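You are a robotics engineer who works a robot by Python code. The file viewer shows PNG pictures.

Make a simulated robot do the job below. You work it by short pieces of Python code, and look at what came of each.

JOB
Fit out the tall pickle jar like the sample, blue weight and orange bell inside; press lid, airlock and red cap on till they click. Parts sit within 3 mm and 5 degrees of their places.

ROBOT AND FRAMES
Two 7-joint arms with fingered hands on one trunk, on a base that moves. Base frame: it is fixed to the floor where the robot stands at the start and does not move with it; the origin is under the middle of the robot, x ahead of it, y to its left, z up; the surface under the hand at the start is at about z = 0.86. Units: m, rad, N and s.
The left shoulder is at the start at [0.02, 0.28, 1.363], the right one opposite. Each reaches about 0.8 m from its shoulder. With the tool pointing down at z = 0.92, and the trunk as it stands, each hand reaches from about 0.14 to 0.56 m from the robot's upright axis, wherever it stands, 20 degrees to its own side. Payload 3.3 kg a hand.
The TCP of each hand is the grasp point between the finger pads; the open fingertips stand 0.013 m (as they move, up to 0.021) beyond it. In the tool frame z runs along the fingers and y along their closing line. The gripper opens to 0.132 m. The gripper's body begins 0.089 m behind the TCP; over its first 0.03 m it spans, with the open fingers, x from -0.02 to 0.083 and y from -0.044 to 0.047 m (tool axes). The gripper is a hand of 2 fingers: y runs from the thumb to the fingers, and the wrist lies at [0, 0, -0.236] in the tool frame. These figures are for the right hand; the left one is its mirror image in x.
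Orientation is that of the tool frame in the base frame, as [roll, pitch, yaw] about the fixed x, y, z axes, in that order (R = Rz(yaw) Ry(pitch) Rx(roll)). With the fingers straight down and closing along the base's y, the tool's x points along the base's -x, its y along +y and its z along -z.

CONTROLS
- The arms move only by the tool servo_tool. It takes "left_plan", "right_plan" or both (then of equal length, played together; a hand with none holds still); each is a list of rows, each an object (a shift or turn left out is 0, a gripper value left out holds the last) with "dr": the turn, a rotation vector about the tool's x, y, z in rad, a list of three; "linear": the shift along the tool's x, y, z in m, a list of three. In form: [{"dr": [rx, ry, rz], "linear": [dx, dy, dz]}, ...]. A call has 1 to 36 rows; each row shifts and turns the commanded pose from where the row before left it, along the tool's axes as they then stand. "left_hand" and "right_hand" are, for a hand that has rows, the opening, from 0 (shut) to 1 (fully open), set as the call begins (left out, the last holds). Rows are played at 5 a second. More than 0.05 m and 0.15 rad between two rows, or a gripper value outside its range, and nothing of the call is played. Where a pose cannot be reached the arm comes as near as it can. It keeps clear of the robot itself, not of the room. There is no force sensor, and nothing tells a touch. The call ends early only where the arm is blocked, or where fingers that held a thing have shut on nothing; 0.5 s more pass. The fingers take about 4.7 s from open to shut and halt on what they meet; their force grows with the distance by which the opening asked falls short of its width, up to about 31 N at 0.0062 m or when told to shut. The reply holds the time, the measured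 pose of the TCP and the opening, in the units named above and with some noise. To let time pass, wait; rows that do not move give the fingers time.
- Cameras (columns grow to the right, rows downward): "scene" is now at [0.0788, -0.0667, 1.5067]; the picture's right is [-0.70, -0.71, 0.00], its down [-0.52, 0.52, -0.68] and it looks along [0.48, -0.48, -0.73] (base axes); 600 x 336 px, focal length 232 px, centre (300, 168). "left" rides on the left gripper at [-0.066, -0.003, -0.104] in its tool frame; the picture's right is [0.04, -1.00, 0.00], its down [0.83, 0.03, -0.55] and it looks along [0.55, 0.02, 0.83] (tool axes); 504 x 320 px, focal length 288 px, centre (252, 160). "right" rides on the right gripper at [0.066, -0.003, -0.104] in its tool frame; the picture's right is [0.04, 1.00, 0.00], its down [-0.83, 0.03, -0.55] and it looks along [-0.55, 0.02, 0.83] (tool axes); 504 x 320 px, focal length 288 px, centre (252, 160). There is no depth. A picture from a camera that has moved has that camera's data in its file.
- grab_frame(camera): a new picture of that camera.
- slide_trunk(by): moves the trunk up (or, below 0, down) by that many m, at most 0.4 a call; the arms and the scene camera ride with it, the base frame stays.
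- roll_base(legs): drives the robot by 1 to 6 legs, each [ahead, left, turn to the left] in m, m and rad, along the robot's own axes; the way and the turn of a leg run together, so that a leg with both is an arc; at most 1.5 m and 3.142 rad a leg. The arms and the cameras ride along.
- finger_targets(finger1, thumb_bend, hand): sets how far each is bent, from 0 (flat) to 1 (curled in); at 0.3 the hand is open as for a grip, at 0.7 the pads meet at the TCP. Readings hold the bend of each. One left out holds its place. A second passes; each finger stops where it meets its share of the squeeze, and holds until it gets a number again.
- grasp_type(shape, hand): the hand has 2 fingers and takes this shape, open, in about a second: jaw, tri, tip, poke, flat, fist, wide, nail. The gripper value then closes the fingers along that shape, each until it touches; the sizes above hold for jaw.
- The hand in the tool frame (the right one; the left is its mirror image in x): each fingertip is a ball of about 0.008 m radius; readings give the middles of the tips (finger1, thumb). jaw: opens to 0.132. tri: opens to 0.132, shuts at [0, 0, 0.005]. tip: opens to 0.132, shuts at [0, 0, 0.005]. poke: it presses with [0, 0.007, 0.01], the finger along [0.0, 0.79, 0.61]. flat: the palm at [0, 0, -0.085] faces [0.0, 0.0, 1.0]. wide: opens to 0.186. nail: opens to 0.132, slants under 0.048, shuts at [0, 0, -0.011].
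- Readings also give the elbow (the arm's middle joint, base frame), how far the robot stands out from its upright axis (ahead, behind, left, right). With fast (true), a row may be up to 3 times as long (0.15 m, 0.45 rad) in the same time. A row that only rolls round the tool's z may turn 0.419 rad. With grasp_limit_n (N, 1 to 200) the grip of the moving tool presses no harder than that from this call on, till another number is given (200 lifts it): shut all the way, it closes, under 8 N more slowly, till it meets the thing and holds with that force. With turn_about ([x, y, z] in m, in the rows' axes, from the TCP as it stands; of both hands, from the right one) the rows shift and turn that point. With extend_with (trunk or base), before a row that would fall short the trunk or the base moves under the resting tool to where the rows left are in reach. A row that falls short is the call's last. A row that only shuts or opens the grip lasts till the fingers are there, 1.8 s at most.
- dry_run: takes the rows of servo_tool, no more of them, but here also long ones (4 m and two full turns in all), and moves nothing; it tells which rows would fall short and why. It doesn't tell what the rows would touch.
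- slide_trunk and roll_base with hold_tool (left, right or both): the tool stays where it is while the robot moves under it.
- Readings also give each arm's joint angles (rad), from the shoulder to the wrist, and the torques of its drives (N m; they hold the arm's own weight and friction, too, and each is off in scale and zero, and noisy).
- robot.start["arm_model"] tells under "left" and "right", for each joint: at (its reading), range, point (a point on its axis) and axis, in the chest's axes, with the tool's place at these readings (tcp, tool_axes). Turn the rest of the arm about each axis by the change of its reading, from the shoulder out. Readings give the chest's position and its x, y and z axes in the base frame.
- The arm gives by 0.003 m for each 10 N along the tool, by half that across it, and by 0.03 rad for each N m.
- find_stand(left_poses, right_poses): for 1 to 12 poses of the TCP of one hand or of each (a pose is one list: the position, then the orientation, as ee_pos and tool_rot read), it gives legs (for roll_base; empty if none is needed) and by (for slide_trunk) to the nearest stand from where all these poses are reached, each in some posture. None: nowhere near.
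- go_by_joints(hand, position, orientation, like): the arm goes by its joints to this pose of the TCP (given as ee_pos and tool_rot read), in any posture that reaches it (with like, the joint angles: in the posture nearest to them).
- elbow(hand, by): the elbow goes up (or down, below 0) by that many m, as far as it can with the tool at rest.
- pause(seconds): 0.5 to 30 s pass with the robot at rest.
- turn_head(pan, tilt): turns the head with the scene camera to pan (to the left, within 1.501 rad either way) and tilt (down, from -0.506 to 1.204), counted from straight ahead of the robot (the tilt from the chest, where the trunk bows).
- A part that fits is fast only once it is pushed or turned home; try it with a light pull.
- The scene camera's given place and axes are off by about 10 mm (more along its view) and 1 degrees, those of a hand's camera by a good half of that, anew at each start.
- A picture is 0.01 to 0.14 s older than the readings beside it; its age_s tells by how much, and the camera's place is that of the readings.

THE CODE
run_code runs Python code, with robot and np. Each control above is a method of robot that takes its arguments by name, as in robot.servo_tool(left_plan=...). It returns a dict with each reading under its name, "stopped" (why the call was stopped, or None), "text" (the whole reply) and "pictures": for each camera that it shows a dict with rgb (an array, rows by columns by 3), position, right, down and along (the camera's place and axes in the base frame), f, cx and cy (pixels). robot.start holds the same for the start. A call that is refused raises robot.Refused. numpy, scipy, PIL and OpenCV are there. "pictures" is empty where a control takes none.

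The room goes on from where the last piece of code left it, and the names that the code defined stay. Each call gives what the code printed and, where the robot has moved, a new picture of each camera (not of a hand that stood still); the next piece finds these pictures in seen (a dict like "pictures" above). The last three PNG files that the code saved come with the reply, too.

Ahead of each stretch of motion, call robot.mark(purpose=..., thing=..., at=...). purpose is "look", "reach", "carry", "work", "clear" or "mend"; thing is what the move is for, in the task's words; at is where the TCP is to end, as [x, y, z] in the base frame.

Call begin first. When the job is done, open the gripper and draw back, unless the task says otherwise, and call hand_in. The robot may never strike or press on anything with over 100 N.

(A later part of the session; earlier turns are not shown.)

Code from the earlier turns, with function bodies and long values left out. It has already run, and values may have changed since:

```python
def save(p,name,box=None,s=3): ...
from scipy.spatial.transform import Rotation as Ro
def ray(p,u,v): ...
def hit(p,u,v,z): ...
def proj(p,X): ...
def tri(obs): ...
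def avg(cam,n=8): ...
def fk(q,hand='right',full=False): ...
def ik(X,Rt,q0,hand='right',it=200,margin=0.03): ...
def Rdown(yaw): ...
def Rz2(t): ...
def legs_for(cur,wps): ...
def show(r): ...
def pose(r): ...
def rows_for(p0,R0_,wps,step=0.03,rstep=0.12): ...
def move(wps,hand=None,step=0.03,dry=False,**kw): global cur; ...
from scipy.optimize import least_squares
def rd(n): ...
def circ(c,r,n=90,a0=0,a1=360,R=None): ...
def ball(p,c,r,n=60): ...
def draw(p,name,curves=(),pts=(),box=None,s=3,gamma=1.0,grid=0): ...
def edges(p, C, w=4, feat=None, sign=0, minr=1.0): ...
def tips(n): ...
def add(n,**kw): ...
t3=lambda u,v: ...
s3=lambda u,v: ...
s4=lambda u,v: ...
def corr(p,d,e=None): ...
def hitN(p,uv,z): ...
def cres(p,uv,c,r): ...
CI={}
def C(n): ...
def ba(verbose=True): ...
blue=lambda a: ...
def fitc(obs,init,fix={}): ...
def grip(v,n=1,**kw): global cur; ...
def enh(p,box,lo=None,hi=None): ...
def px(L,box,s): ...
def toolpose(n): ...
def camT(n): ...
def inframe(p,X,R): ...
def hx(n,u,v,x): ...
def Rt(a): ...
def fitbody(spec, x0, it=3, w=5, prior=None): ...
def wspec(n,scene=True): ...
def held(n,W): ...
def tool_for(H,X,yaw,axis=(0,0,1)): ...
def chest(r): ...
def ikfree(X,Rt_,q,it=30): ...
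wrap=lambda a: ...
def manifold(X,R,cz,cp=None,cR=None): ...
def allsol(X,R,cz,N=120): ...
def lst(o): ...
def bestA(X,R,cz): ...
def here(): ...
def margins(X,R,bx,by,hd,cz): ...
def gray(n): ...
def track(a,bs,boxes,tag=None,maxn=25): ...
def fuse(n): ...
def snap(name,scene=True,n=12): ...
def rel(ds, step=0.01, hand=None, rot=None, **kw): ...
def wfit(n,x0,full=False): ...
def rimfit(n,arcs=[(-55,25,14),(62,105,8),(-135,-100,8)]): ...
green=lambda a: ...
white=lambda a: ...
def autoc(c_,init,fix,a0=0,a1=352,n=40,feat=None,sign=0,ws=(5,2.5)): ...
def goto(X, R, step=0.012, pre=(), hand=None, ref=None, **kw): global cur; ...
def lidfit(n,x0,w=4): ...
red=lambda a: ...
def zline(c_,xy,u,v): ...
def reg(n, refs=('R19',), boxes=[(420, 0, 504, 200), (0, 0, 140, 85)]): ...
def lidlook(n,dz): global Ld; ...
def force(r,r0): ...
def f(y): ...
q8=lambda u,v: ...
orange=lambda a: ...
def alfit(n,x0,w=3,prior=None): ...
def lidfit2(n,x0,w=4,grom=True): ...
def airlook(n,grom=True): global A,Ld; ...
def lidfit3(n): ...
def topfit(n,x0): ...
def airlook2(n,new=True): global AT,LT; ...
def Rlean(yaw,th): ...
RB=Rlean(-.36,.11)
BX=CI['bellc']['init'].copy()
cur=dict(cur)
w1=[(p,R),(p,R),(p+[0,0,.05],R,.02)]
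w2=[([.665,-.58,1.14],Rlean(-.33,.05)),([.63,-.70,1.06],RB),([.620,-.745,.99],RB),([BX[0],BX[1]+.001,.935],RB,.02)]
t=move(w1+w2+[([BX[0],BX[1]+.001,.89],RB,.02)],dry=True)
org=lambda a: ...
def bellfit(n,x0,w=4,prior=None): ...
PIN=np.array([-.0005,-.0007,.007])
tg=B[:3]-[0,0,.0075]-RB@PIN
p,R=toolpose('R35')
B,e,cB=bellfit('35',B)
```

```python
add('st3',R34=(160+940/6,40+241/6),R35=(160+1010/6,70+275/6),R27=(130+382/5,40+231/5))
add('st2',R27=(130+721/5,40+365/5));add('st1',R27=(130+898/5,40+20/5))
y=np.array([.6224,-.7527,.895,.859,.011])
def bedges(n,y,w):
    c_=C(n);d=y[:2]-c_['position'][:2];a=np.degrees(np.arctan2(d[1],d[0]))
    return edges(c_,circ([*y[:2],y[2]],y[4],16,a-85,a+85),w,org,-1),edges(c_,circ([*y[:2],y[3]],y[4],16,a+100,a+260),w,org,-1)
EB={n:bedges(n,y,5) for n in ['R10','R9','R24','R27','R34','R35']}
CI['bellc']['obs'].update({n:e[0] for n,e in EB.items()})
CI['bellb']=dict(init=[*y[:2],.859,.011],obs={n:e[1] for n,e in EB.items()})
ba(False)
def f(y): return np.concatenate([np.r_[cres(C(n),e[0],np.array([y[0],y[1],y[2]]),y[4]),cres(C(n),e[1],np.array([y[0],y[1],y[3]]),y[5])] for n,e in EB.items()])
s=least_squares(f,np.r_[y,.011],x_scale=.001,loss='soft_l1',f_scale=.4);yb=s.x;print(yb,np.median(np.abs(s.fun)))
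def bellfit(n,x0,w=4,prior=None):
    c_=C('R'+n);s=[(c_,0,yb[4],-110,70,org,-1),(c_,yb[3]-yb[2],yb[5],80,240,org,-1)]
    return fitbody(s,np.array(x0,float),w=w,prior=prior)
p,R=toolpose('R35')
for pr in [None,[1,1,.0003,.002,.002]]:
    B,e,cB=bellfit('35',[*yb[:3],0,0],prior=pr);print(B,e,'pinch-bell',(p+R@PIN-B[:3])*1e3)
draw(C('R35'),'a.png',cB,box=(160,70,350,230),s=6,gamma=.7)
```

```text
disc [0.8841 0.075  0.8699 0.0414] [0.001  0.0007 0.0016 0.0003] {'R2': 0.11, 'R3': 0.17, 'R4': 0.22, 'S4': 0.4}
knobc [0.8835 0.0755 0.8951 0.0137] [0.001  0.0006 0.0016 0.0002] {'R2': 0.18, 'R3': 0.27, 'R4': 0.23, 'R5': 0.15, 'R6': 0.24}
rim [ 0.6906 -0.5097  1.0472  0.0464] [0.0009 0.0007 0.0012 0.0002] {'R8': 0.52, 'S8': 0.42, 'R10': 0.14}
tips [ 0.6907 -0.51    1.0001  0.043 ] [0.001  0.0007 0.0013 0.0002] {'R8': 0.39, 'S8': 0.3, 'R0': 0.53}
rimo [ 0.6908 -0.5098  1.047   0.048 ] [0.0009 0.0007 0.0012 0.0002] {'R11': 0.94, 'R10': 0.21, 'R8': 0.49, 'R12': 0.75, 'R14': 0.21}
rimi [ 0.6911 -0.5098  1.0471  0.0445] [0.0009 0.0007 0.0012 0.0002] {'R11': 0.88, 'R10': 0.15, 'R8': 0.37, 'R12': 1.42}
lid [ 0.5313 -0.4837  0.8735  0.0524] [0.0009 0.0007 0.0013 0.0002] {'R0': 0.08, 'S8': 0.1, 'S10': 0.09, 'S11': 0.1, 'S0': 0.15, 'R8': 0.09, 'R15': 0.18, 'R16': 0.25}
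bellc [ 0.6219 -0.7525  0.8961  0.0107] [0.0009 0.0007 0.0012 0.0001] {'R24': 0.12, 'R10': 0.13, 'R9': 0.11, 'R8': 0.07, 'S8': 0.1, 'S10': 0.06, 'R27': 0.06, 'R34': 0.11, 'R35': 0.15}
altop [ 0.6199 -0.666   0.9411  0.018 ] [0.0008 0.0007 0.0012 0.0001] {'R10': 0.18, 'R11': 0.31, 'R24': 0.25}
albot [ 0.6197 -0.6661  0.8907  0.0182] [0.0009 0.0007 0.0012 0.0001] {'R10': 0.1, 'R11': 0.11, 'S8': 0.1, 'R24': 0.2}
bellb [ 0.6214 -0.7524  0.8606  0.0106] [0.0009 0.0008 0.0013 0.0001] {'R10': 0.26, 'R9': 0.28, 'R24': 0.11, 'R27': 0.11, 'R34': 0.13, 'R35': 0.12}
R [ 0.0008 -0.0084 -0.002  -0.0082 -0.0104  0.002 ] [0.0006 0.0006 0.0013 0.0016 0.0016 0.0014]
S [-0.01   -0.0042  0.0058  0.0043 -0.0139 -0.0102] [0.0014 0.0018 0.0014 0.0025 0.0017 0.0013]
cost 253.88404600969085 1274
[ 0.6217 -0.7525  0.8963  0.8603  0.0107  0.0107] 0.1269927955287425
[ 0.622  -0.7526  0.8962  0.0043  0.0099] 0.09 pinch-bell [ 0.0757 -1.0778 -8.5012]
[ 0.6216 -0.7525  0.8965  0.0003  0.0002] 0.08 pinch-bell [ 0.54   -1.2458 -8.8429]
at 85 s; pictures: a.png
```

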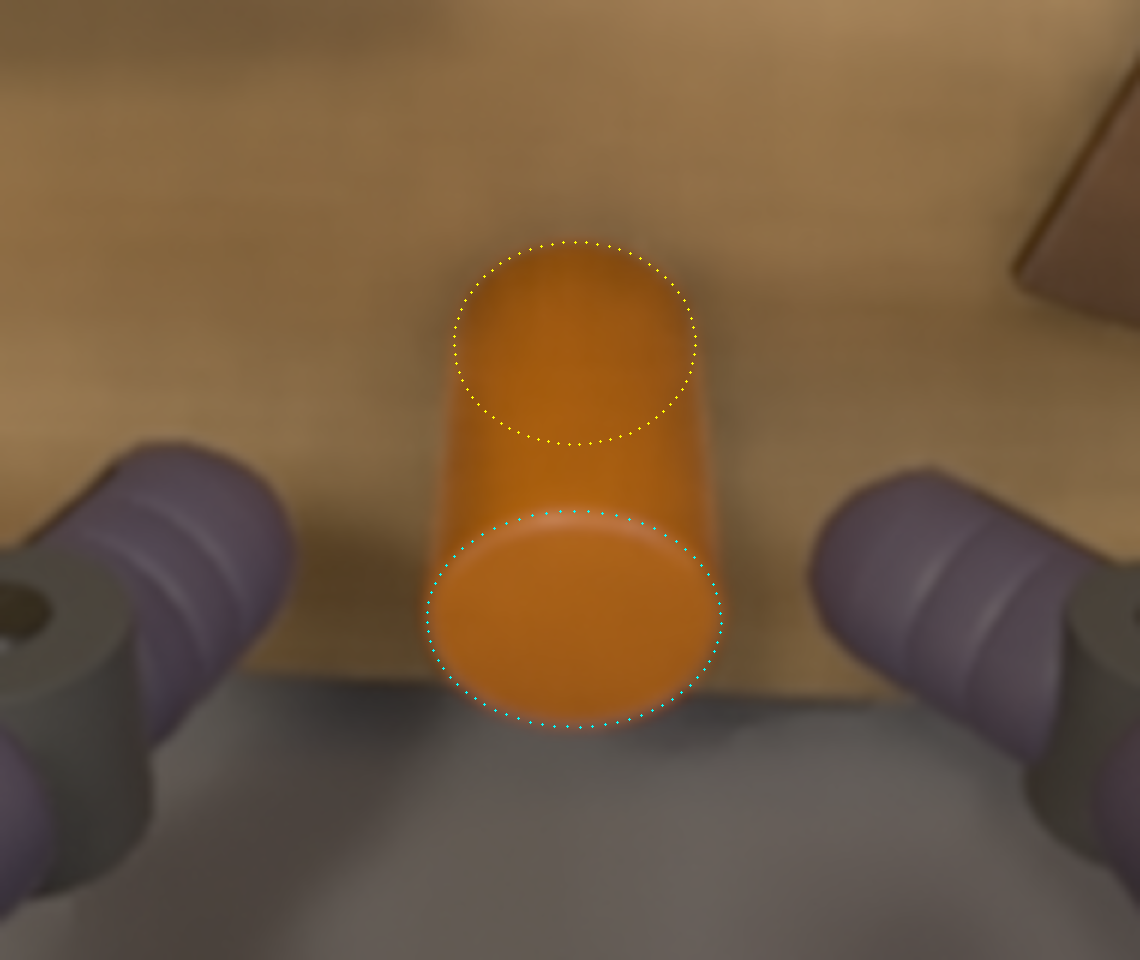

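```python
rel([(0,.0015,.0013)]*4,hand=0,grasp_limit_n=7)
if cur['right_finger_gap']>0.023: grip(0,1)
snap('36',scene=False);p,R=toolpose('R36')
B,e,cB=bellfit('36',B);print(B,e,'pinch-bell',(p+R@PIN-B[:3])*1e3)
draw(C('R36'),'a.png',cB,box=(160,70,350,230),s=6,gamma=.7)
```

```text
{'stopped': None, 't': 86.5, 'right_ee_pos': [0.6215, -0.751, 0.8956], 'right_tool_rot': [-3.141, 0.107, 2.784], 'right_finger_gap': 0.0179, 'right_fingertips': [[-0.0009, 0.017, 0.0052], [-0.0003, -0.0166, 0.0051]], 'right_joint angles': [0.517, 1.847, -1.384, 1.571, -0.642, 0.155, 0.876], 'right_joint torques': [1.2, 13.37, 3.5, -1.43, 0.05, -0.06, -0.02], 'right_elbow': [0.4388, -0.7348, 1.338], 'robot x, y, heading': [0.0982, -0.2797, 0.643], 'chest position': [0.1025, -0.2813, 1.2927]}
err mm [ 0.6  0.  -0.2] rot [ 0.0009 -0.0003  0.0001]
[ 0.6231 -0.7523  0.8961  0.0002  0.0251] 0.06 pinch-bell [-0.1294  0.3766 -7.4395]
at 87 s; pictures: scene, right, a.png
```

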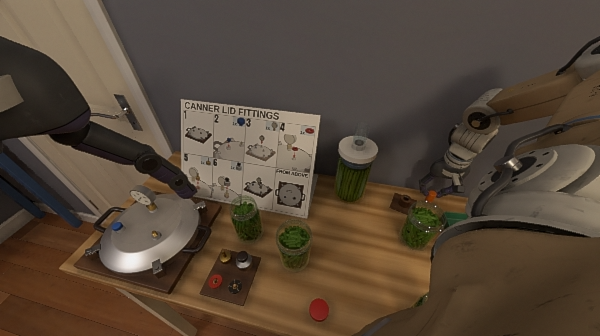

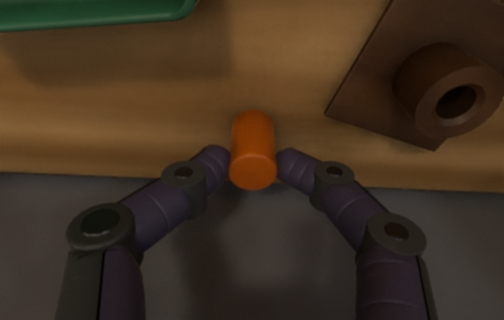

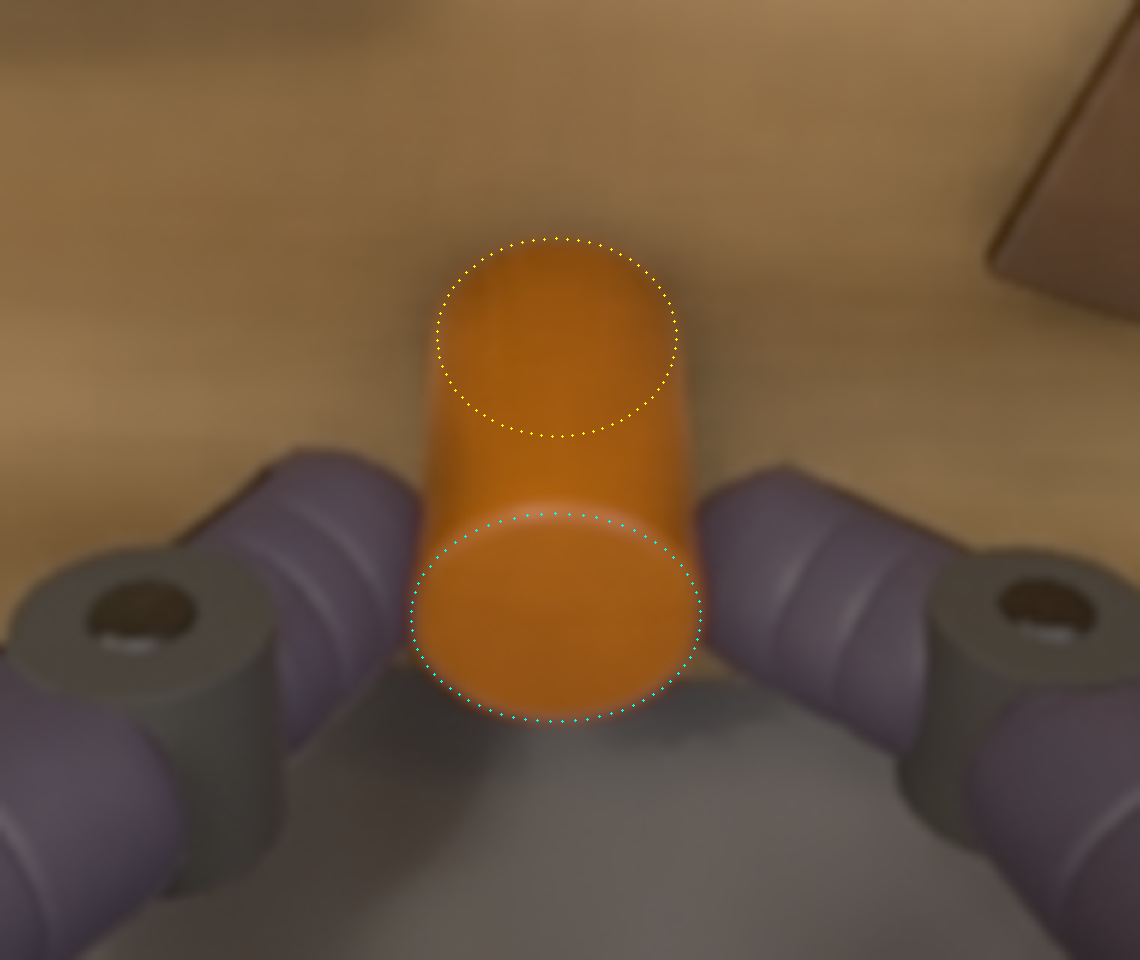

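```python
B,e,cB=bellfit('36',[*yb[:3],0,0],prior=[1,1,.0003,.002,.002]);H=held('R36',B);print(B,e,H)
robot.mark(purpose='carry',thing='orange bell',at=[0.69,-0.51,1.137])
tg=tool_for(H,[.6908,-.5097,1.1195+.036+.006],-.33)
pre=[([.622,-.745,1.02],RB),([.635,-.68,1.13],RB),([.66,-.59,1.172],tg[1]),(tg[0]+[-.006,-.016,.011],tg[1],.02)]
t=move(pre+[(*tg,.01)],dry=True);print(t)
if 'every row' in t:
    rel([(0,0,.006,.006),(0,0,.04,.017)])
    snap('37',scene=False);p,R=toolpose('R37')
    B,e,cB=bellfit('37',[*(p+R@H[0]),0,0],prior=[1,1,.0007,1,1]);print(B,e,held('R37',B))
    if e<.5 and np.linalg.norm(held('R37',B)[0]-H[0])<.003:
        goto(*tg,.008,pre=pre,ref='R37')
        snap('38',n=24);p,R=toolpose('R38')
        B,e,cB=bellfit('38',[*(p+R@H[0]),0,0],prior=[1,1,.0007,1,1]);print(B,e,held('R38',B))
        bx=(150,10,360,220);draw(enh(C('R38'),bx),'a.png',cB+[circ([.6908,-.5097,1.1195],.018),circ([.6908,-.5097,1.0516],.0522)],box=bx,s=6)
        b_=(335,75,395,170);draw(enh(C('S38'),b_),'b.png',[],box=b_,s=12)
```

```text
[ 0.622  -0.752   0.8969 -0.0021  0.0012] 0.09 (array([-0.0005, -0.0011, -0.0013]), array([-0.1067,  0.0013, -0.9943]))
every row is in reach
right fingertips at the last pose, as now bent (base frame): [[0.697, -0.492, 1.156], [0.686, -0.524, 1.156]]
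{'stopped': None, 't': 87.6, 'right_ee_pos': [0.6208, -0.7503, 0.9377], 'right_tool_rot': [-3.141, 0.108, 2.784], 'right_finger_gap': 0.0181, 'right_fingertips': [[-0.0009, 0.017, 0.0052], [0.0004, -0.0171, 0.0033]], 'right_joint angles': [0.527, 1.95, -1.3, 1.646, -0.731, 0.188, 0.878], 'right_joint torques': [0.68, 12.42, 3.83, -1.71, 0.02, -0.01, -0.02], 'right_elbow': [0.4198, -0.7361, 1.3674], 'robot x, y, heading': [0.0982, -0.2797, 0.643], 'chest position': [0.1023, -0.2812, 1.2927]}
err mm [-0.7  0.7  2.1] rot [-0.0004 -0.0009 -0.    ]
[ 0.6217 -0.751   0.939  -0.01    0.0153] 0.09 (array([-0.0008, -0.0009, -0.0011]), array([-0.1177,  0.0131, -0.993 ]))
{'stopped': None, 't': 91.9, 'right_ee_pos': [0.6922, -0.5096, 1.159], 'right_tool_rot': [3.141, 0.108, 2.803], 'right_finger_gap': 0.0181, 'right_fingertips': [[-0.0009, 0.017, 0.0052], [0.0004, -0.0171, 0.0033]], 'right_joint angles': [-0.257, 2.36, 0.094, 1.695, -1.166, 0.607, 1.41], 'right_joint torques': [7.2, 8.8, 3.69, -2.67, 0.12, -0.17, 0.05], 'right_elbow': [0.4687, -0.6039, 1.4849], 'robot x, y, heading': [0.0982, -0.2797, 0.643], 'chest position': [0.1045, -0.2794, 1.2919]}
err mm [ 1.4112 -1.0986 -1.1968] rot [-0.001  -0.0008 -0.0086]
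[ 0.6927 -0.5109  1.1595 -0.0137  0.0123] 0.09 (array([-0.0008, -0.0008, -0.001 ]), array([-0.1141,  0.018 , -0.9933]))
at 92 s; pictures: scene, right, a.png, b.png
```

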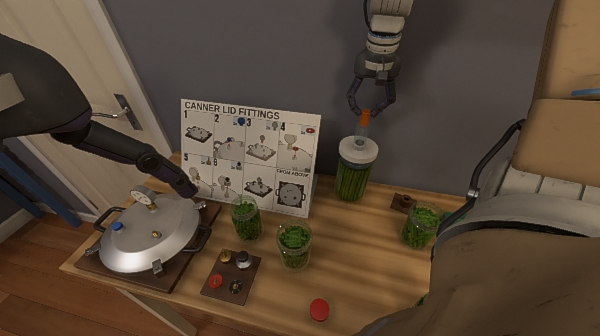

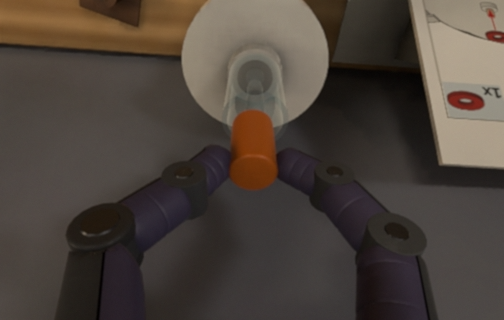

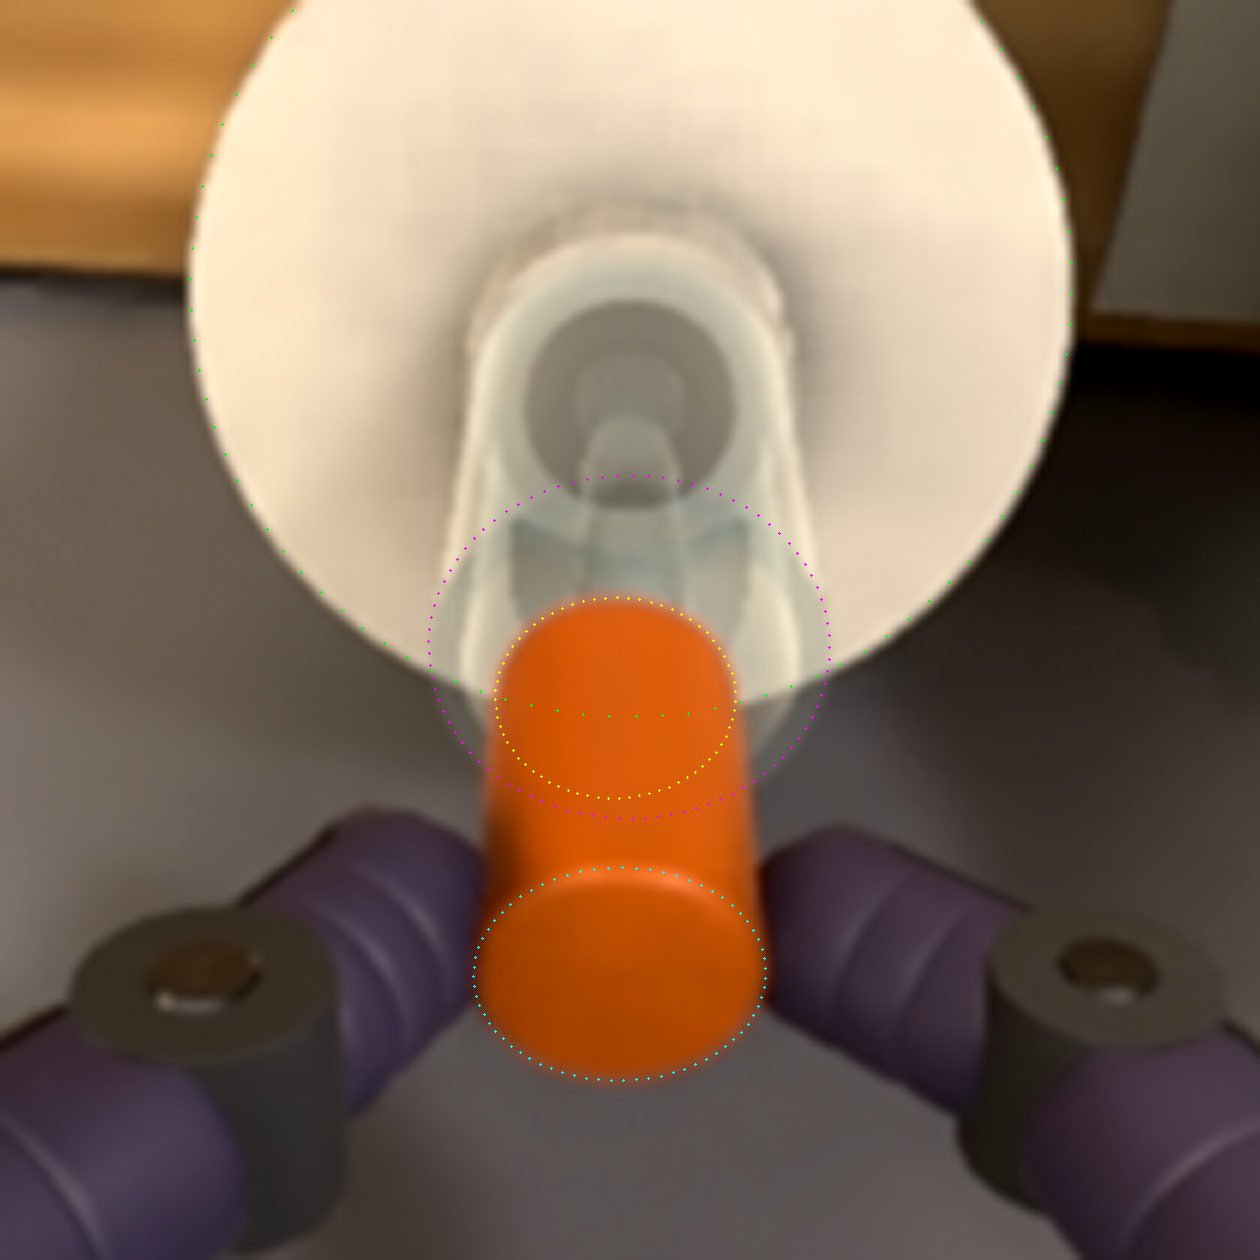

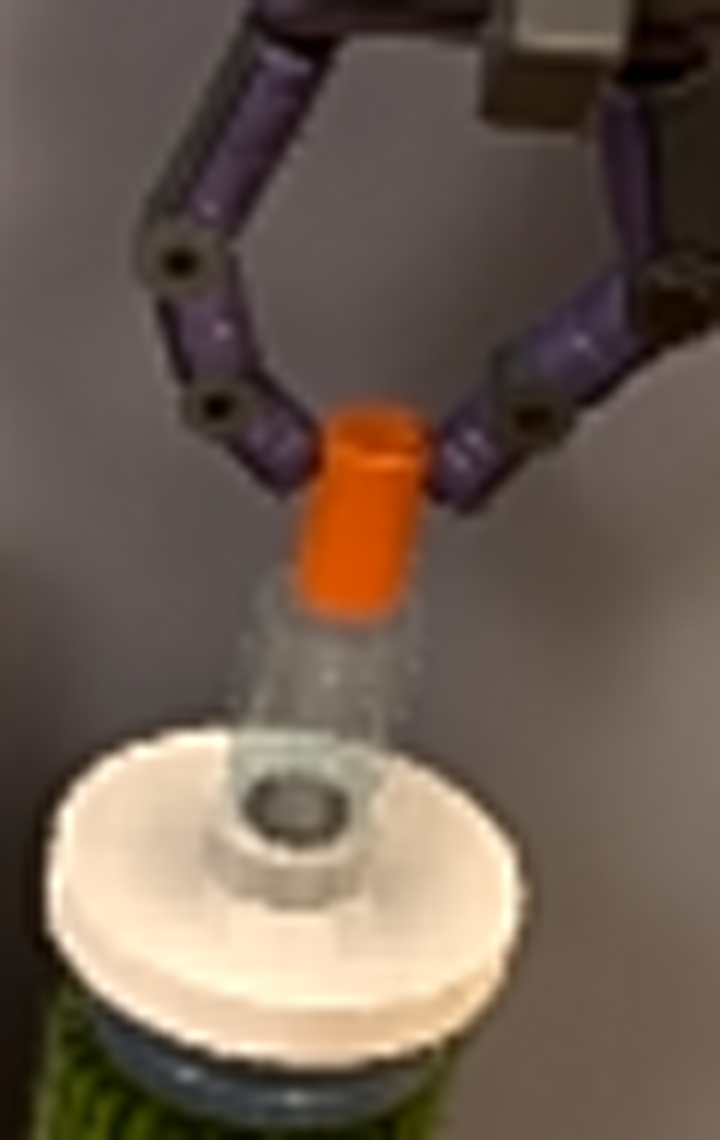

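```python
def axisfit(n):
    c_=C('R'+n);s=[(c_,0,.0522,10,100,white,-1),(c_,0,.0522,-140,-50,white,-1),(c_,.0148,.0121,70,250,white,1)]
    return fitbody(s,np.array([.6908,-.5097,1.0516,0,0]),w=4,prior=[1,1,.001,.0005,.0005])
AX,e,cl=axisfit('38');print(AX,e)
Bb=B.copy();Bb[4]-=.005;H=held('R38',Bb)
t1=tool_for(H,[*AX[:2],AX[2]+.068+.036-.002],-.33);t2=tool_for(H,[*AX[:2],AX[2]+.068+.0175],-.33)
goto(*t2,.004,pre=[(*t1,.004)],ref='R38')
snap('39',n=16);p,R=toolpose('R39');AX,e,cl=axisfit('39');print(AX,e)
B,e,cB=bellfit('39',[*(p+R@H[0]),0,0],prior=[1,1,.0007,1,1]);print(B,e,held('R39',B),force(cur,rd('R38')))
bx=(150,10,360,220);draw(enh(C('R39'),bx),'a.png',cB+[circ(AX[:3]+[0,0,.068],.018)],box=bx,s=6)
b_=(335,75,395,170);draw(enh(C('S39'),b_),'b.png',[],box=b_,s=12)
```

```text
[ 0.6904 -0.5096  1.0525 -0.     -0.0001] 0.23
{'stopped': None, 't': 93.7, 'right_ee_pos': [0.6883, -0.5072, 1.1372], 'right_tool_rot': [3.131, 0.111, 2.81], 'right_finger_gap': 0.0181, 'right_fingertips': [[-0.0009, 0.017, 0.0052], [0.0004, -0.0171, 0.0033]], 'right_joint angles': [-0.26, 2.309, 0.096, 1.756, -1.136, 0.532, 1.45], 'right_joint torques': [7.26, 9.16, 3.86, -2.53, 0.06, -0.12, 0.0], 'right_elbow': [0.4737, -0.6144, 1.4767], 'robot x, y, heading': [0.0982, -0.2797, 0.643], 'chest position': [0.1044, -0.2794, 1.2919]}
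err mm [-1.7323  1.4163  0.2618] rot [-0.0059  0.0006 -0.0013]
[ 0.6891 -0.5095  1.0524 -0.     -0.0002] 0.26
[ 0.6891 -0.5092  1.1378 -0.0048  0.0144] 0.08 (array([-0.001 , -0.0007, -0.0008]), array([-0.1235,  0.0199, -0.9921])) [-0.4 -0.   0.8]
at 94 s; pictures: scene, right, a.png, b.png
```

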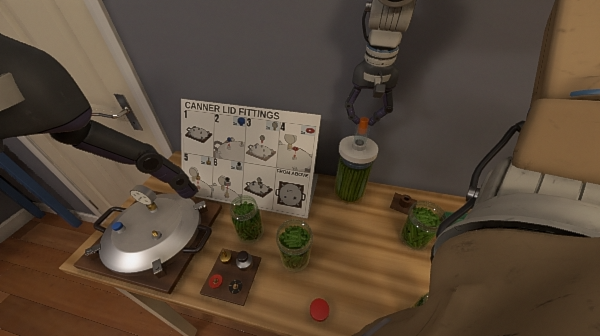

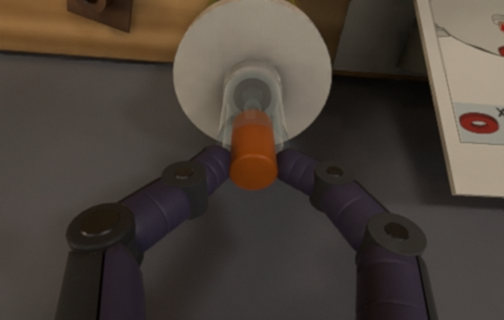

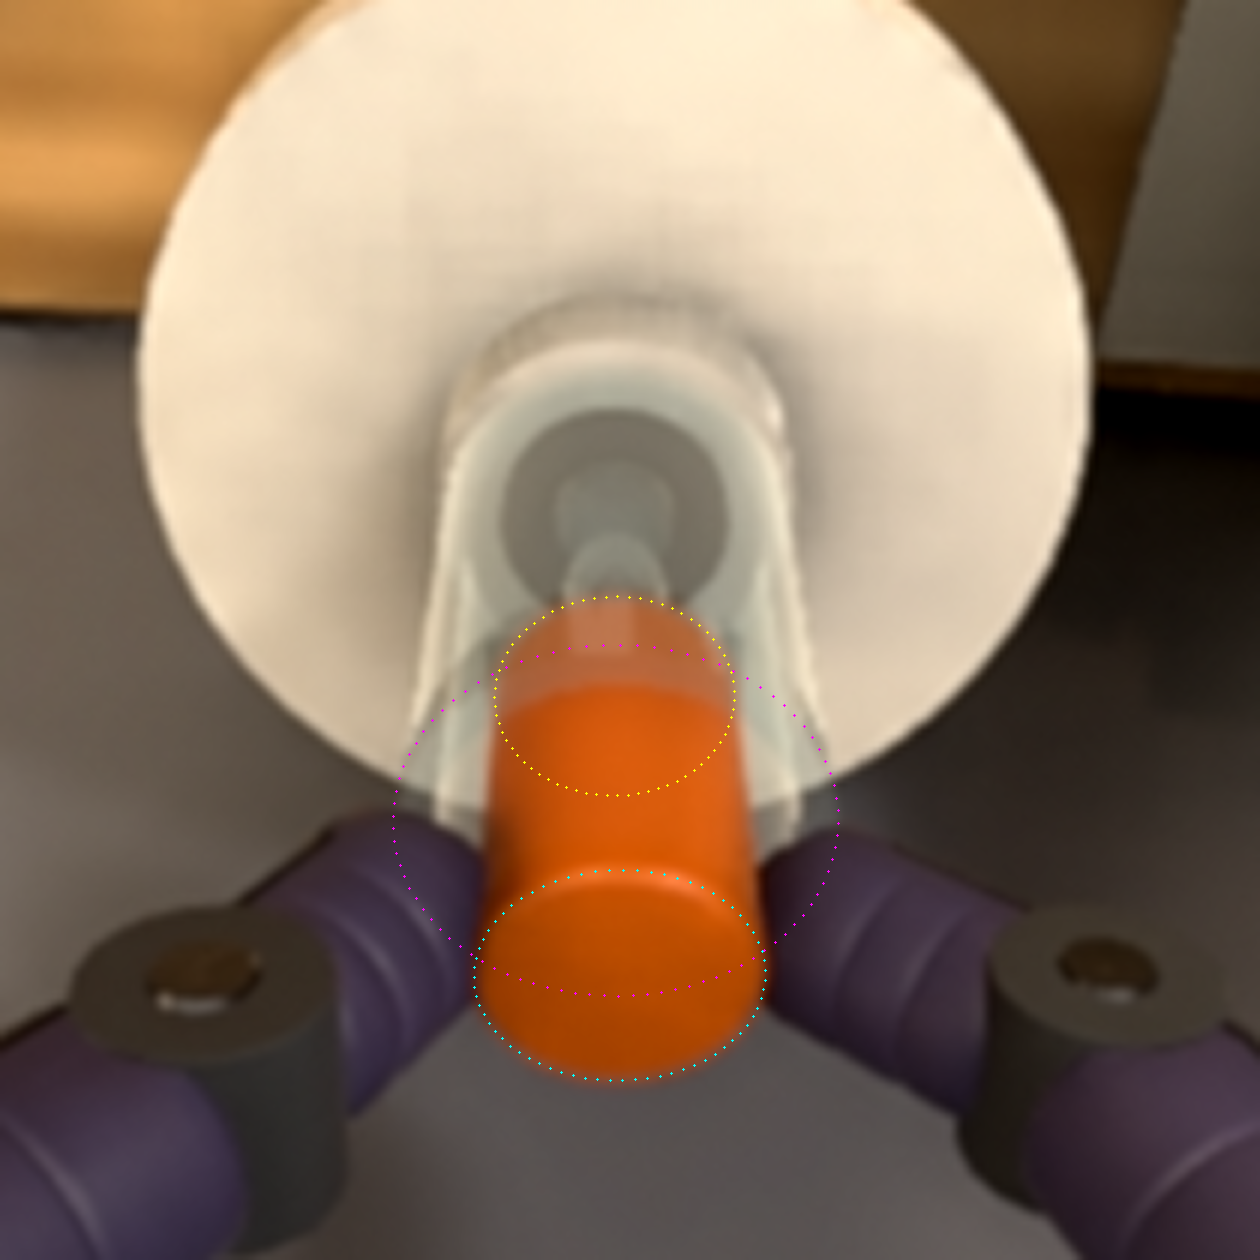

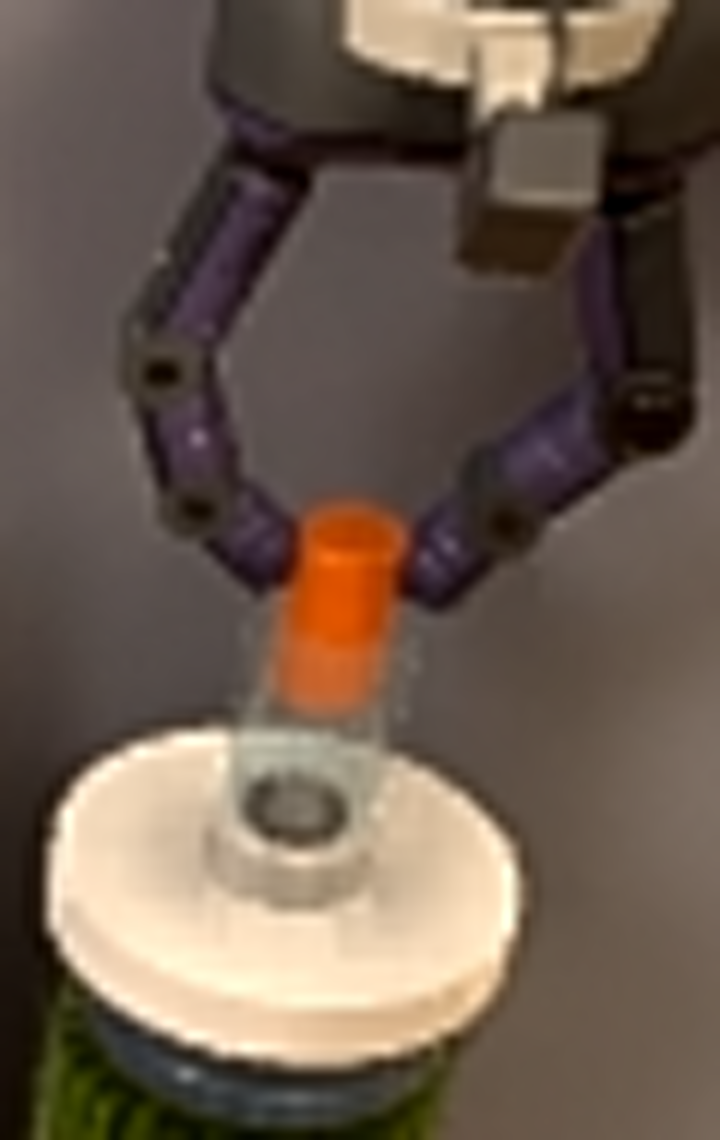

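```python
robot.mark(purpose='clear',thing='orange bell',at=[0.69,-0.51,1.16])
grip(0.24,1)
snap('40',n=24);AX,e,cl=axisfit('40');print(AX,e)
B,e,cB=bellfit('40',[*AX[:2],AX[2]+.061,0,0],w=6);print(B,e,'off mm',(B[:3]-AX[:3])*1e3)
bx=(170,40,340,200);draw(enh(C('R40'),bx),'a.png',cB+[circ(AX[:3]+[0,0,.068],.018)],box=bx,s=7)
b_=(335,75,395,170);draw(enh(C('S40'),b_),'b.png',[],box=b_,s=12)
```

```text
{'stopped': None, 't': 94.7, 'right_ee_pos': [0.6883, -0.5071, 1.1375], 'right_tool_rot': [3.13, 0.113, 2.812], 'right_finger_gap': 0.0307, 'right_fingertips': [[-0.0002, 0.024, 0.0054], [-0.0003, -0.0239, 0.0052]], 'right_joint angles': [-0.26, 2.309, 0.094, 1.756, -1.136, 0.532, 1.45], 'right_joint torques': [7.09, 9.56, 3.86, -2.68, 0.01, -0.1, 0.0], 'right_elbow': [0.4719, -0.6169, 1.4757], 'robot x, y, heading': [0.0982, -0.2797, 0.643], 'chest position': [0.1043, -0.2794, 1.2919]}
bend [0.6, 0.61]
[ 0.6892 -0.5096  1.0524 -0.     -0.0002] 0.26
[ 0.6899 -0.5099  1.1148  0.0072  0.0367] 0.05 off mm [ 0.6531 -0.3625 62.4202]
at 95 s; pictures: scene, right, a.png, b.png
```

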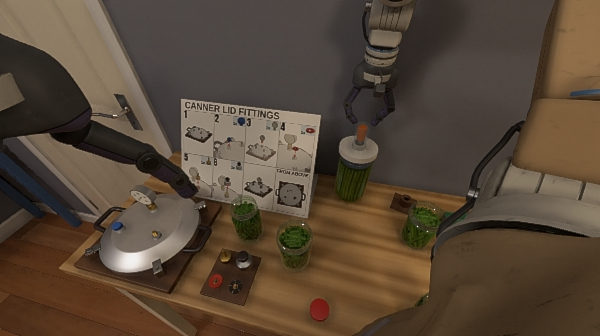

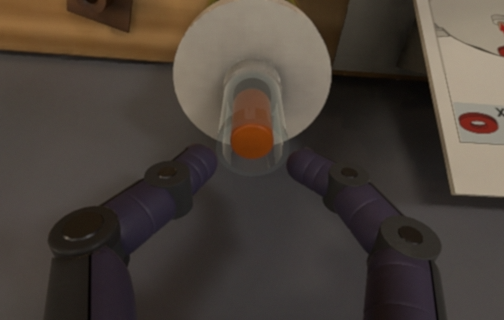

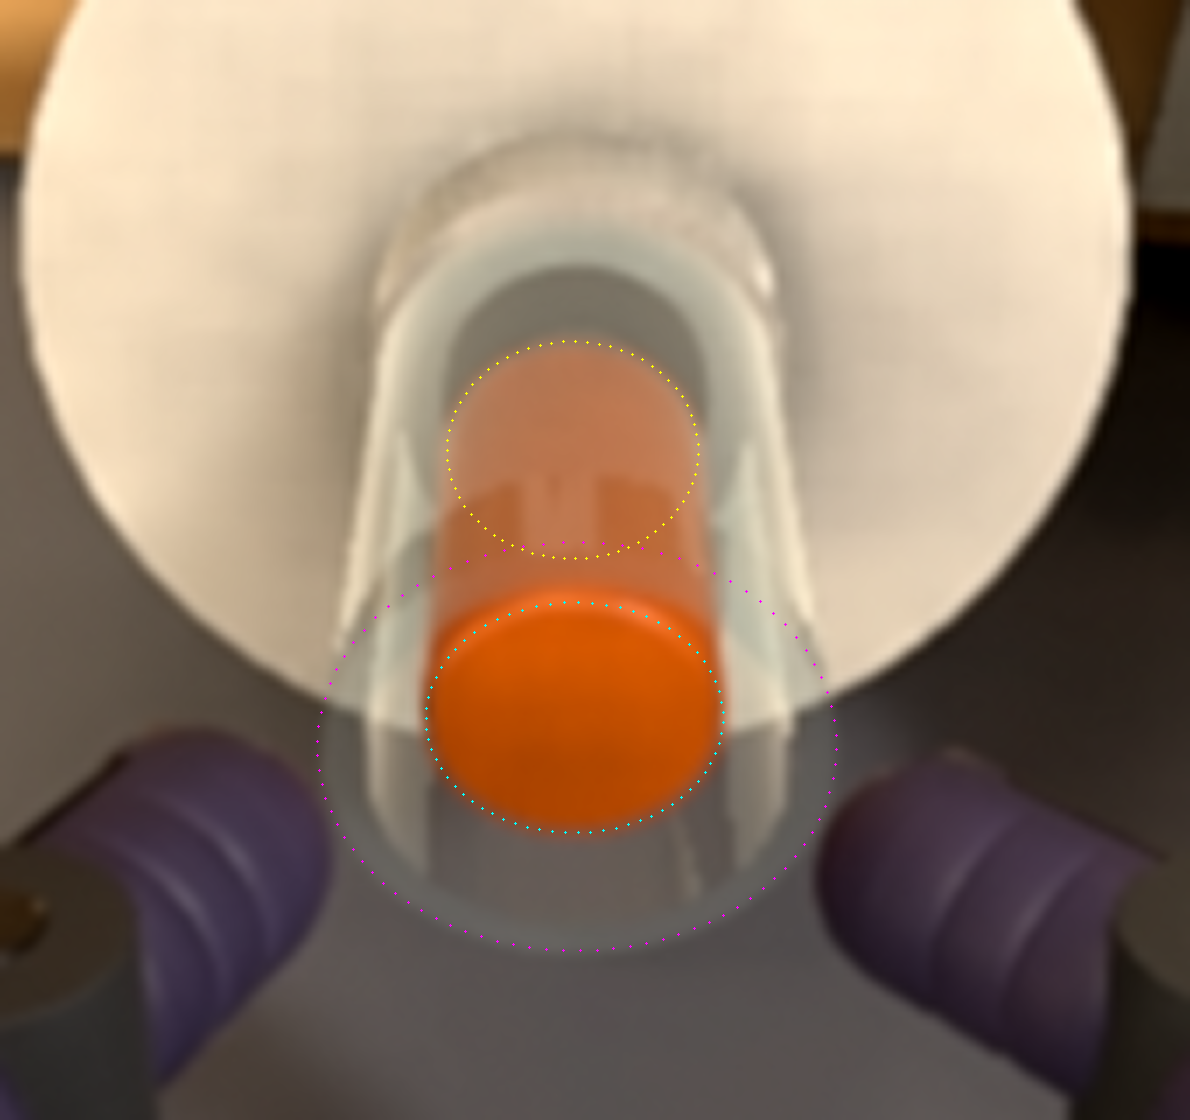

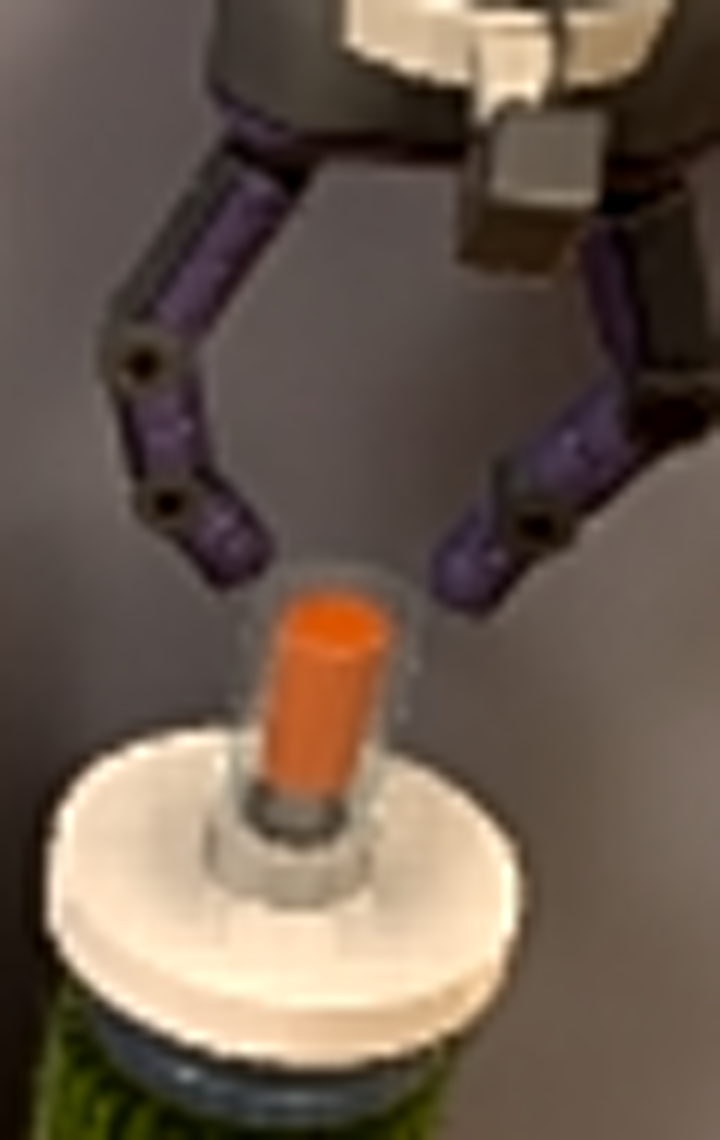

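```python
c_=C('S0');sl,e,_=autoc(c_,[.4233,-.9341,1.052,.0522],{3:.0522,2:1.052},-170,20,feat=white,sign=-1,ws=(2,1.5))
bx=(390,64,425,100);draw(enh(c_,bx,10,170),'b.png',[circ(sl[:3]+[0,0,.0265],.0107),circ(sl[:3]+[0,0,.071],.0215),circ(sl[:3]+[0,0,.060],.0215)],box=bx,s=24)
xc=[.368,-.343,.87,.0215]
for w in (4,2.5):
    Ec={}
    for n in ['R0','S0','S1','S8','S10','S11']:
        d=np.array(xc[:2])-C(n)['position'][:2];a=np.degrees(np.arctan2(d[1],d[0]));Ec[n]=edges(C(n),circ(xc[:3],xc[3],16,a-85,a+85),w,red,-1)
    xc,e=fitc([(C(n),uv) for n,uv in Ec.items()],xc);print(xc,e)
for dx,dy in [(-.06,.12),(-.1,.1),(-.1,.15),(-.14,.15),(-.1,.2),(-.05,.2),(-.14,.2),(-.05,.25)]:
    print(dx,dy,[round(margins([*xc[:2],z],Rdown(-.3),.098+dx,-.28+dy,.643,1.29)['A'],2) for z in (.875,1.0)])
```

```text
[ 0.3682 -0.3441  0.8673  0.0213] 0.1
[ 0.3682 -0.3441  0.8673  0.0213] 0.1
-0.06 0.12 [np.float64(-0.11), np.float64(-0.28)]
-0.1 0.1 [np.float64(-0.03), np.float64(-0.12)]
-0.1 0.15 [np.float64(0.05), np.float64(-0.17)]
-0.14 0.15 [np.float64(0.12), np.float64(0.0)]
-0.1 0.2 [np.float64(0.14), np.float64(-0.18)]
-0.05 0.2 [np.float64(-0.01), np.float64(-0.42)]
-0.14 0.2 [np.float64(0.28), np.float64(-0.02)]
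-0.05 0.25 [np.float64(0.06), np.float64(-0.25)]
at 95 s; pictures: b.png
```

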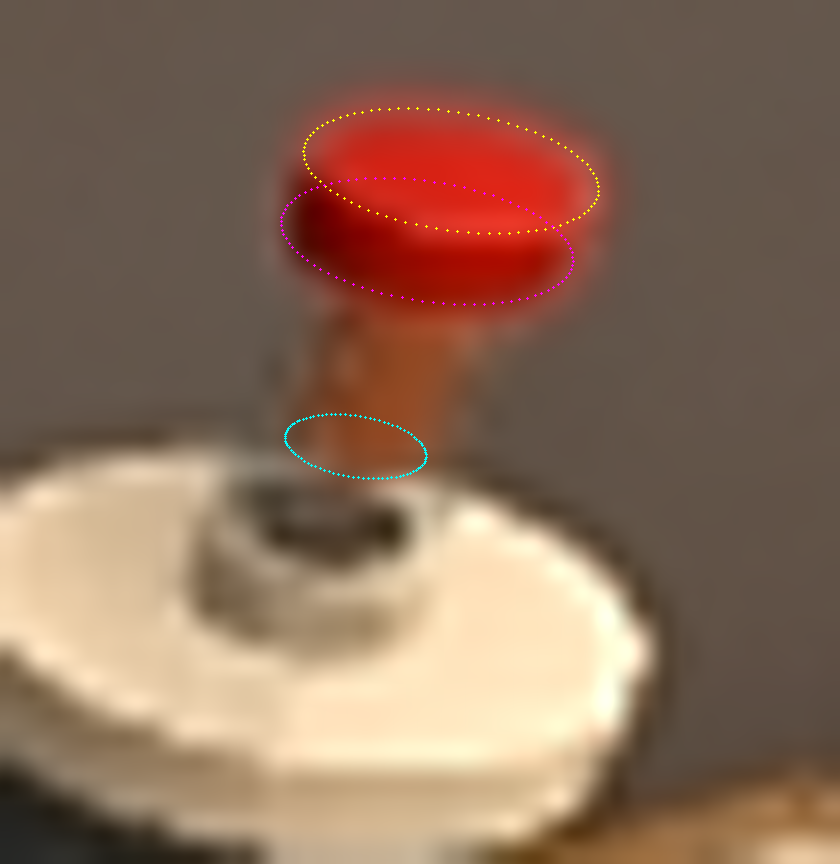

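```python
print([round(margins([*xc[:2],z],Rdown(-.3),.098-.19,-.28+.17,.643,1.29)['A'],2) for z in (.875,.95,1.05)])
STAND=list(cur['robot x, y, heading'])
rel([(0,0,.012,.012),(-.012,.004,.035,.025)],hand=0.46)
robot.mark(purpose='reach',thing='red cap',at=[xc[0],xc[1],0.876])
cur=robot.roll_base(legs=legs_for(STAND,[(STAND[0]-.19,STAND[1]+.17,STAND[2])]));show(cur)
goto([xc[0],xc[1]+.001,.925],Rdown(-.3),.02,pre=[([.41,-.342,1.06],Rlean(-.3,.04)),([.372,-.343,.98],Rdown(-.3))])
snap('41');c_=C('R41')
draw(c_,'a.png',[circ(xc[:3],xc[3],60),circ([*xc[:2],.859],xc[3],60)],box=(160,40,350,200),s=6,gamma=.7)
```

```text
[np.float64(0.2), np.float64(0.29), np.float64(0.2)]
{'stopped': None, 't': 95.8, 'right_ee_pos': [0.6772, -0.5037, 1.1728], 'right_tool_rot': [3.13, 0.113, 2.812], 'right_finger_gap': 0.0604, 'right_fingertips': [[0.0001, 0.0374, 0.0051], [0.0007, -0.0379, 0.0054]], 'right_joint angles': [-0.19, 2.367, 0.11, 1.756, -1.196, 0.614, 1.44], 'right_joint torques': [7.07, 9.09, 3.56, -2.68, -0.05, 0.0, -0.04], 'right_elbow': [0.4632, -0.6105, 1.4934], 'robot x, y, heading': [0.0982, -0.2797, 0.643], 'chest position': [0.1041, -0.2793, 1.2919]}
err mm [ 0.9 -0.6  0.3] rot [0. 0. 0.]
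{'stopped': None, 't': 98.2, 'right_ee_pos': [0.4882, -0.3306, 1.1718], 'right_tool_rot': [3.123, 0.11, 2.813], 'right_finger_gap': 0.0604, 'right_fingertips': [[0.0001, 0.0374, 0.0051], [0.0007, -0.0379, 0.0054]], 'right_joint angles': [-0.187, 2.361, 0.106, 1.754, -1.194, 0.616, 1.435], 'right_joint torques': [6.56, 8.7, 3.59, -3.05, 0.07, -0.09, -0.04], 'right_elbow': [0.2691, -0.4396, 1.4897], 'robot x, y, heading': [-0.0916, -0.1071, 0.643], 'chest position': [-0.0863, -0.1068, 1.2918]}
{'stopped': None, 't': 100.8, 'right_ee_pos': [0.3677, -0.3449, 0.9267], 'right_tool_rot': [-3.138, 0.001, 2.842], 'right_finger_gap': 0.0603, 'right_fingertips': [[0.0001, 0.0374, 0.0051], [0.0007, -0.0379, 0.0054]], 'right_joint angles': [-0.564, 1.873, 0.031, 2.203, -0.972, -0.108, 1.639], 'right_joint torques': [5.78, 8.25, 3.55, 0.5, 0.08, -0.1, -0.05], 'right_elbow': [0.3162, -0.4996, 1.3504], 'robot x, y, heading': [-0.0915, -0.1072, 0.643], 'chest position': [-0.0864, -0.1081, 1.2912]}
err mm [-0.5249 -1.7614  1.7   ] rot [-0.0037  0.0001  0.0004]
at 101 s; pictures: scene, right, left, a.png
```

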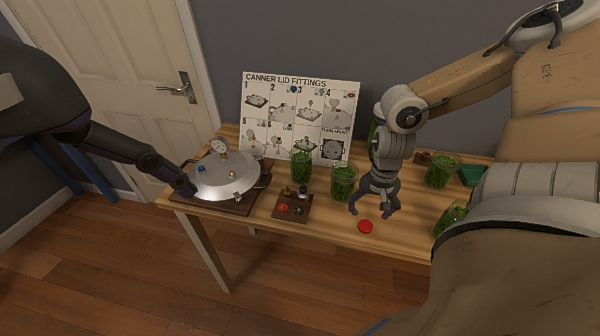

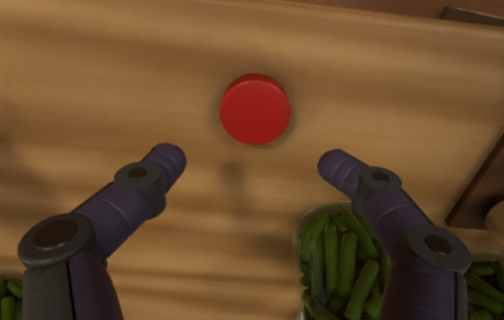

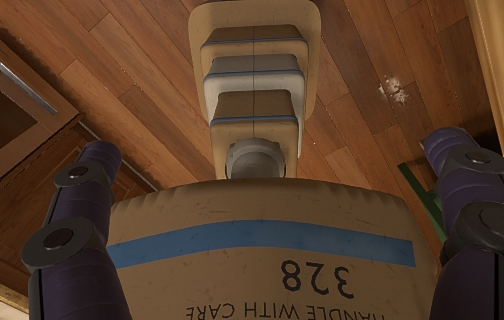

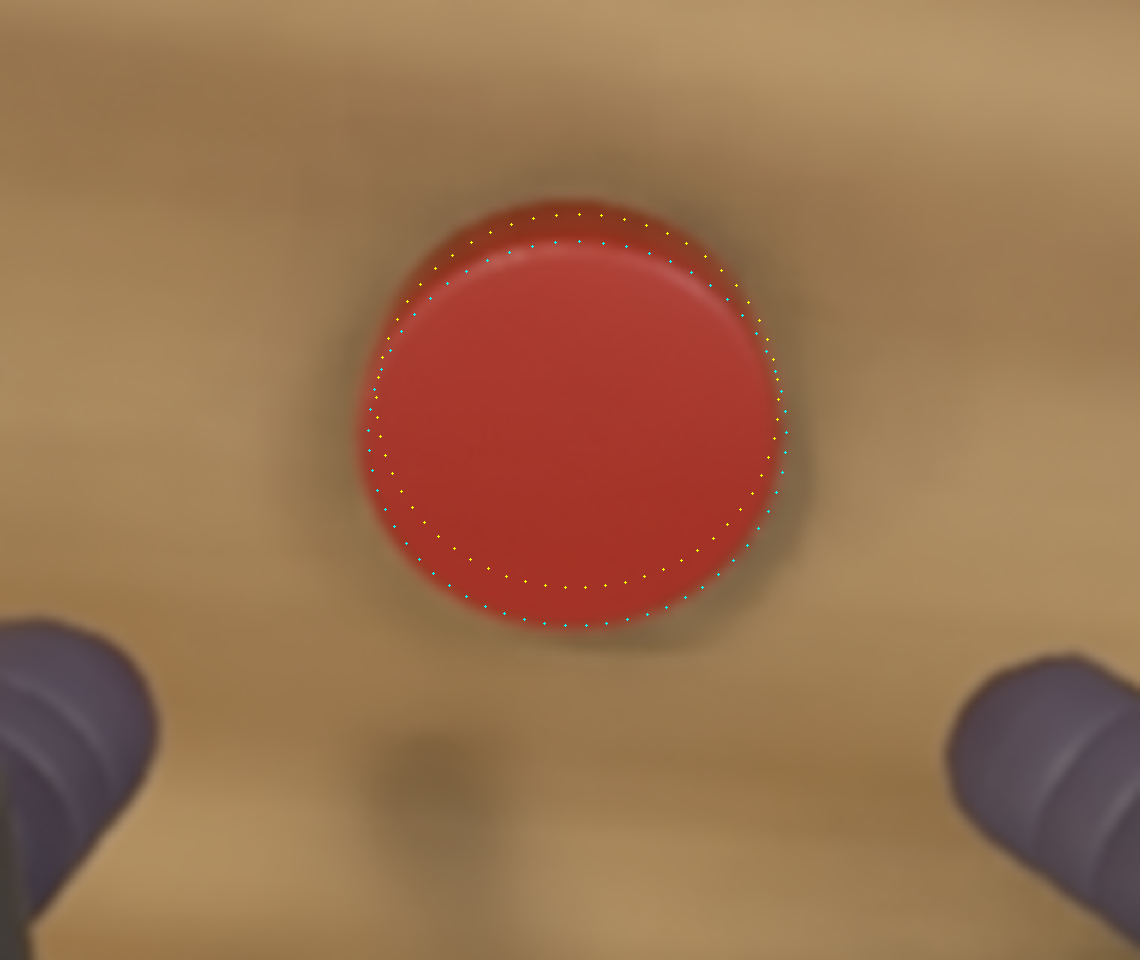

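```python
def capgeo(ns,y):
    for w in (4,2.5):
        E={n:(edges(C(n),circ([*y[:2],y[2]],y[3],24,-100,65),w,red,-1),edges(C(n),circ([*y[:2],.8595],y[3],20,100,225),w,red,-1),edges(C(n),circ([*y[:2],y[2]],y[3],14,120,205),w,lambda a:a[...,0],-1)) for n in ns}
        f=lambda y:np.concatenate([np.r_[cres(C(n),e[0],np.array([*y[:3]]),y[3]),cres(C(n),e[1],np.array([*y[:2],.8595]),y[3]),.3*cres(C(n),e[2],np.array([*y[:3]]),y[3])] for n,e in E.items()])
        s=least_squares(f,y,x_scale=.001,loss='soft_l1',f_scale=.4);y=s.x
    return y,np.median(np.abs(s.fun))
yc,e=capgeo(['R41'],np.array([.3668,-.3445,.872,.021]));print(yc,e)
Rg=Rdown(-.3);tg=np.array([*yc[:2],.8595+.0085])-Rg@PIN;print(tg)
goto(tg,Rg,.006,pre=[(tg+[0,0,.012],Rg,.02)],ref='R41',hand=0.41)
snap('42',scene=False);p,R=toolpose('R42')
yc2,e=capgeo(['R42'],yc);print(yc2,e,'pinch-cap',(p+R@PIN-yc2[:3])*1e3,force(cur,rd('R41')))
draw(C('R42'),'a.png',[circ(yc2[:3],yc2[3],60),circ([*yc2[:2],.8595],yc2[3],60)],box=(140,70,370,230),s=5,gamma=.7)
```

```text
[ 0.3662 -0.3444  0.8718  0.0209] 0.064716738184259
[ 0.3659 -0.3436  0.875 ]
{'stopped': None, 't': 101.9, 'right_ee_pos': [0.3665, -0.3419, 0.8745], 'right_tool_rot': [3.14, 0.0, 2.842], 'right_finger_gap': 0.0545, 'right_fingertips': [[0.0004, 0.0342, 0.0053], [0.0003, -0.0361, 0.0047]], 'right_joint angles': [-0.956, 1.922, 0.18, 2.098, -0.754, -0.192, 1.593], 'right_joint torques': [6.15, 5.54, 3.0, 0.91, 0.04, -0.07, -0.05], 'right_elbow': [0.3355, -0.4764, 1.3271], 'robot x, y, heading': [-0.0915, -0.1072, 0.643], 'chest position': [-0.0866, -0.1079, 1.2912]}
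err mm [ 0.5701  1.6958 -0.5   ] rot [ 0.0015 -0.0005  0.0004]
[ 0.3668 -0.3442  0.8713  0.0211] 0.08743485040645357 pinch-cap [-0.3613  1.9145 -4.2597] [-0.4  0.1 -3. ]
at 102 s; pictures: scene, right, a.png
```

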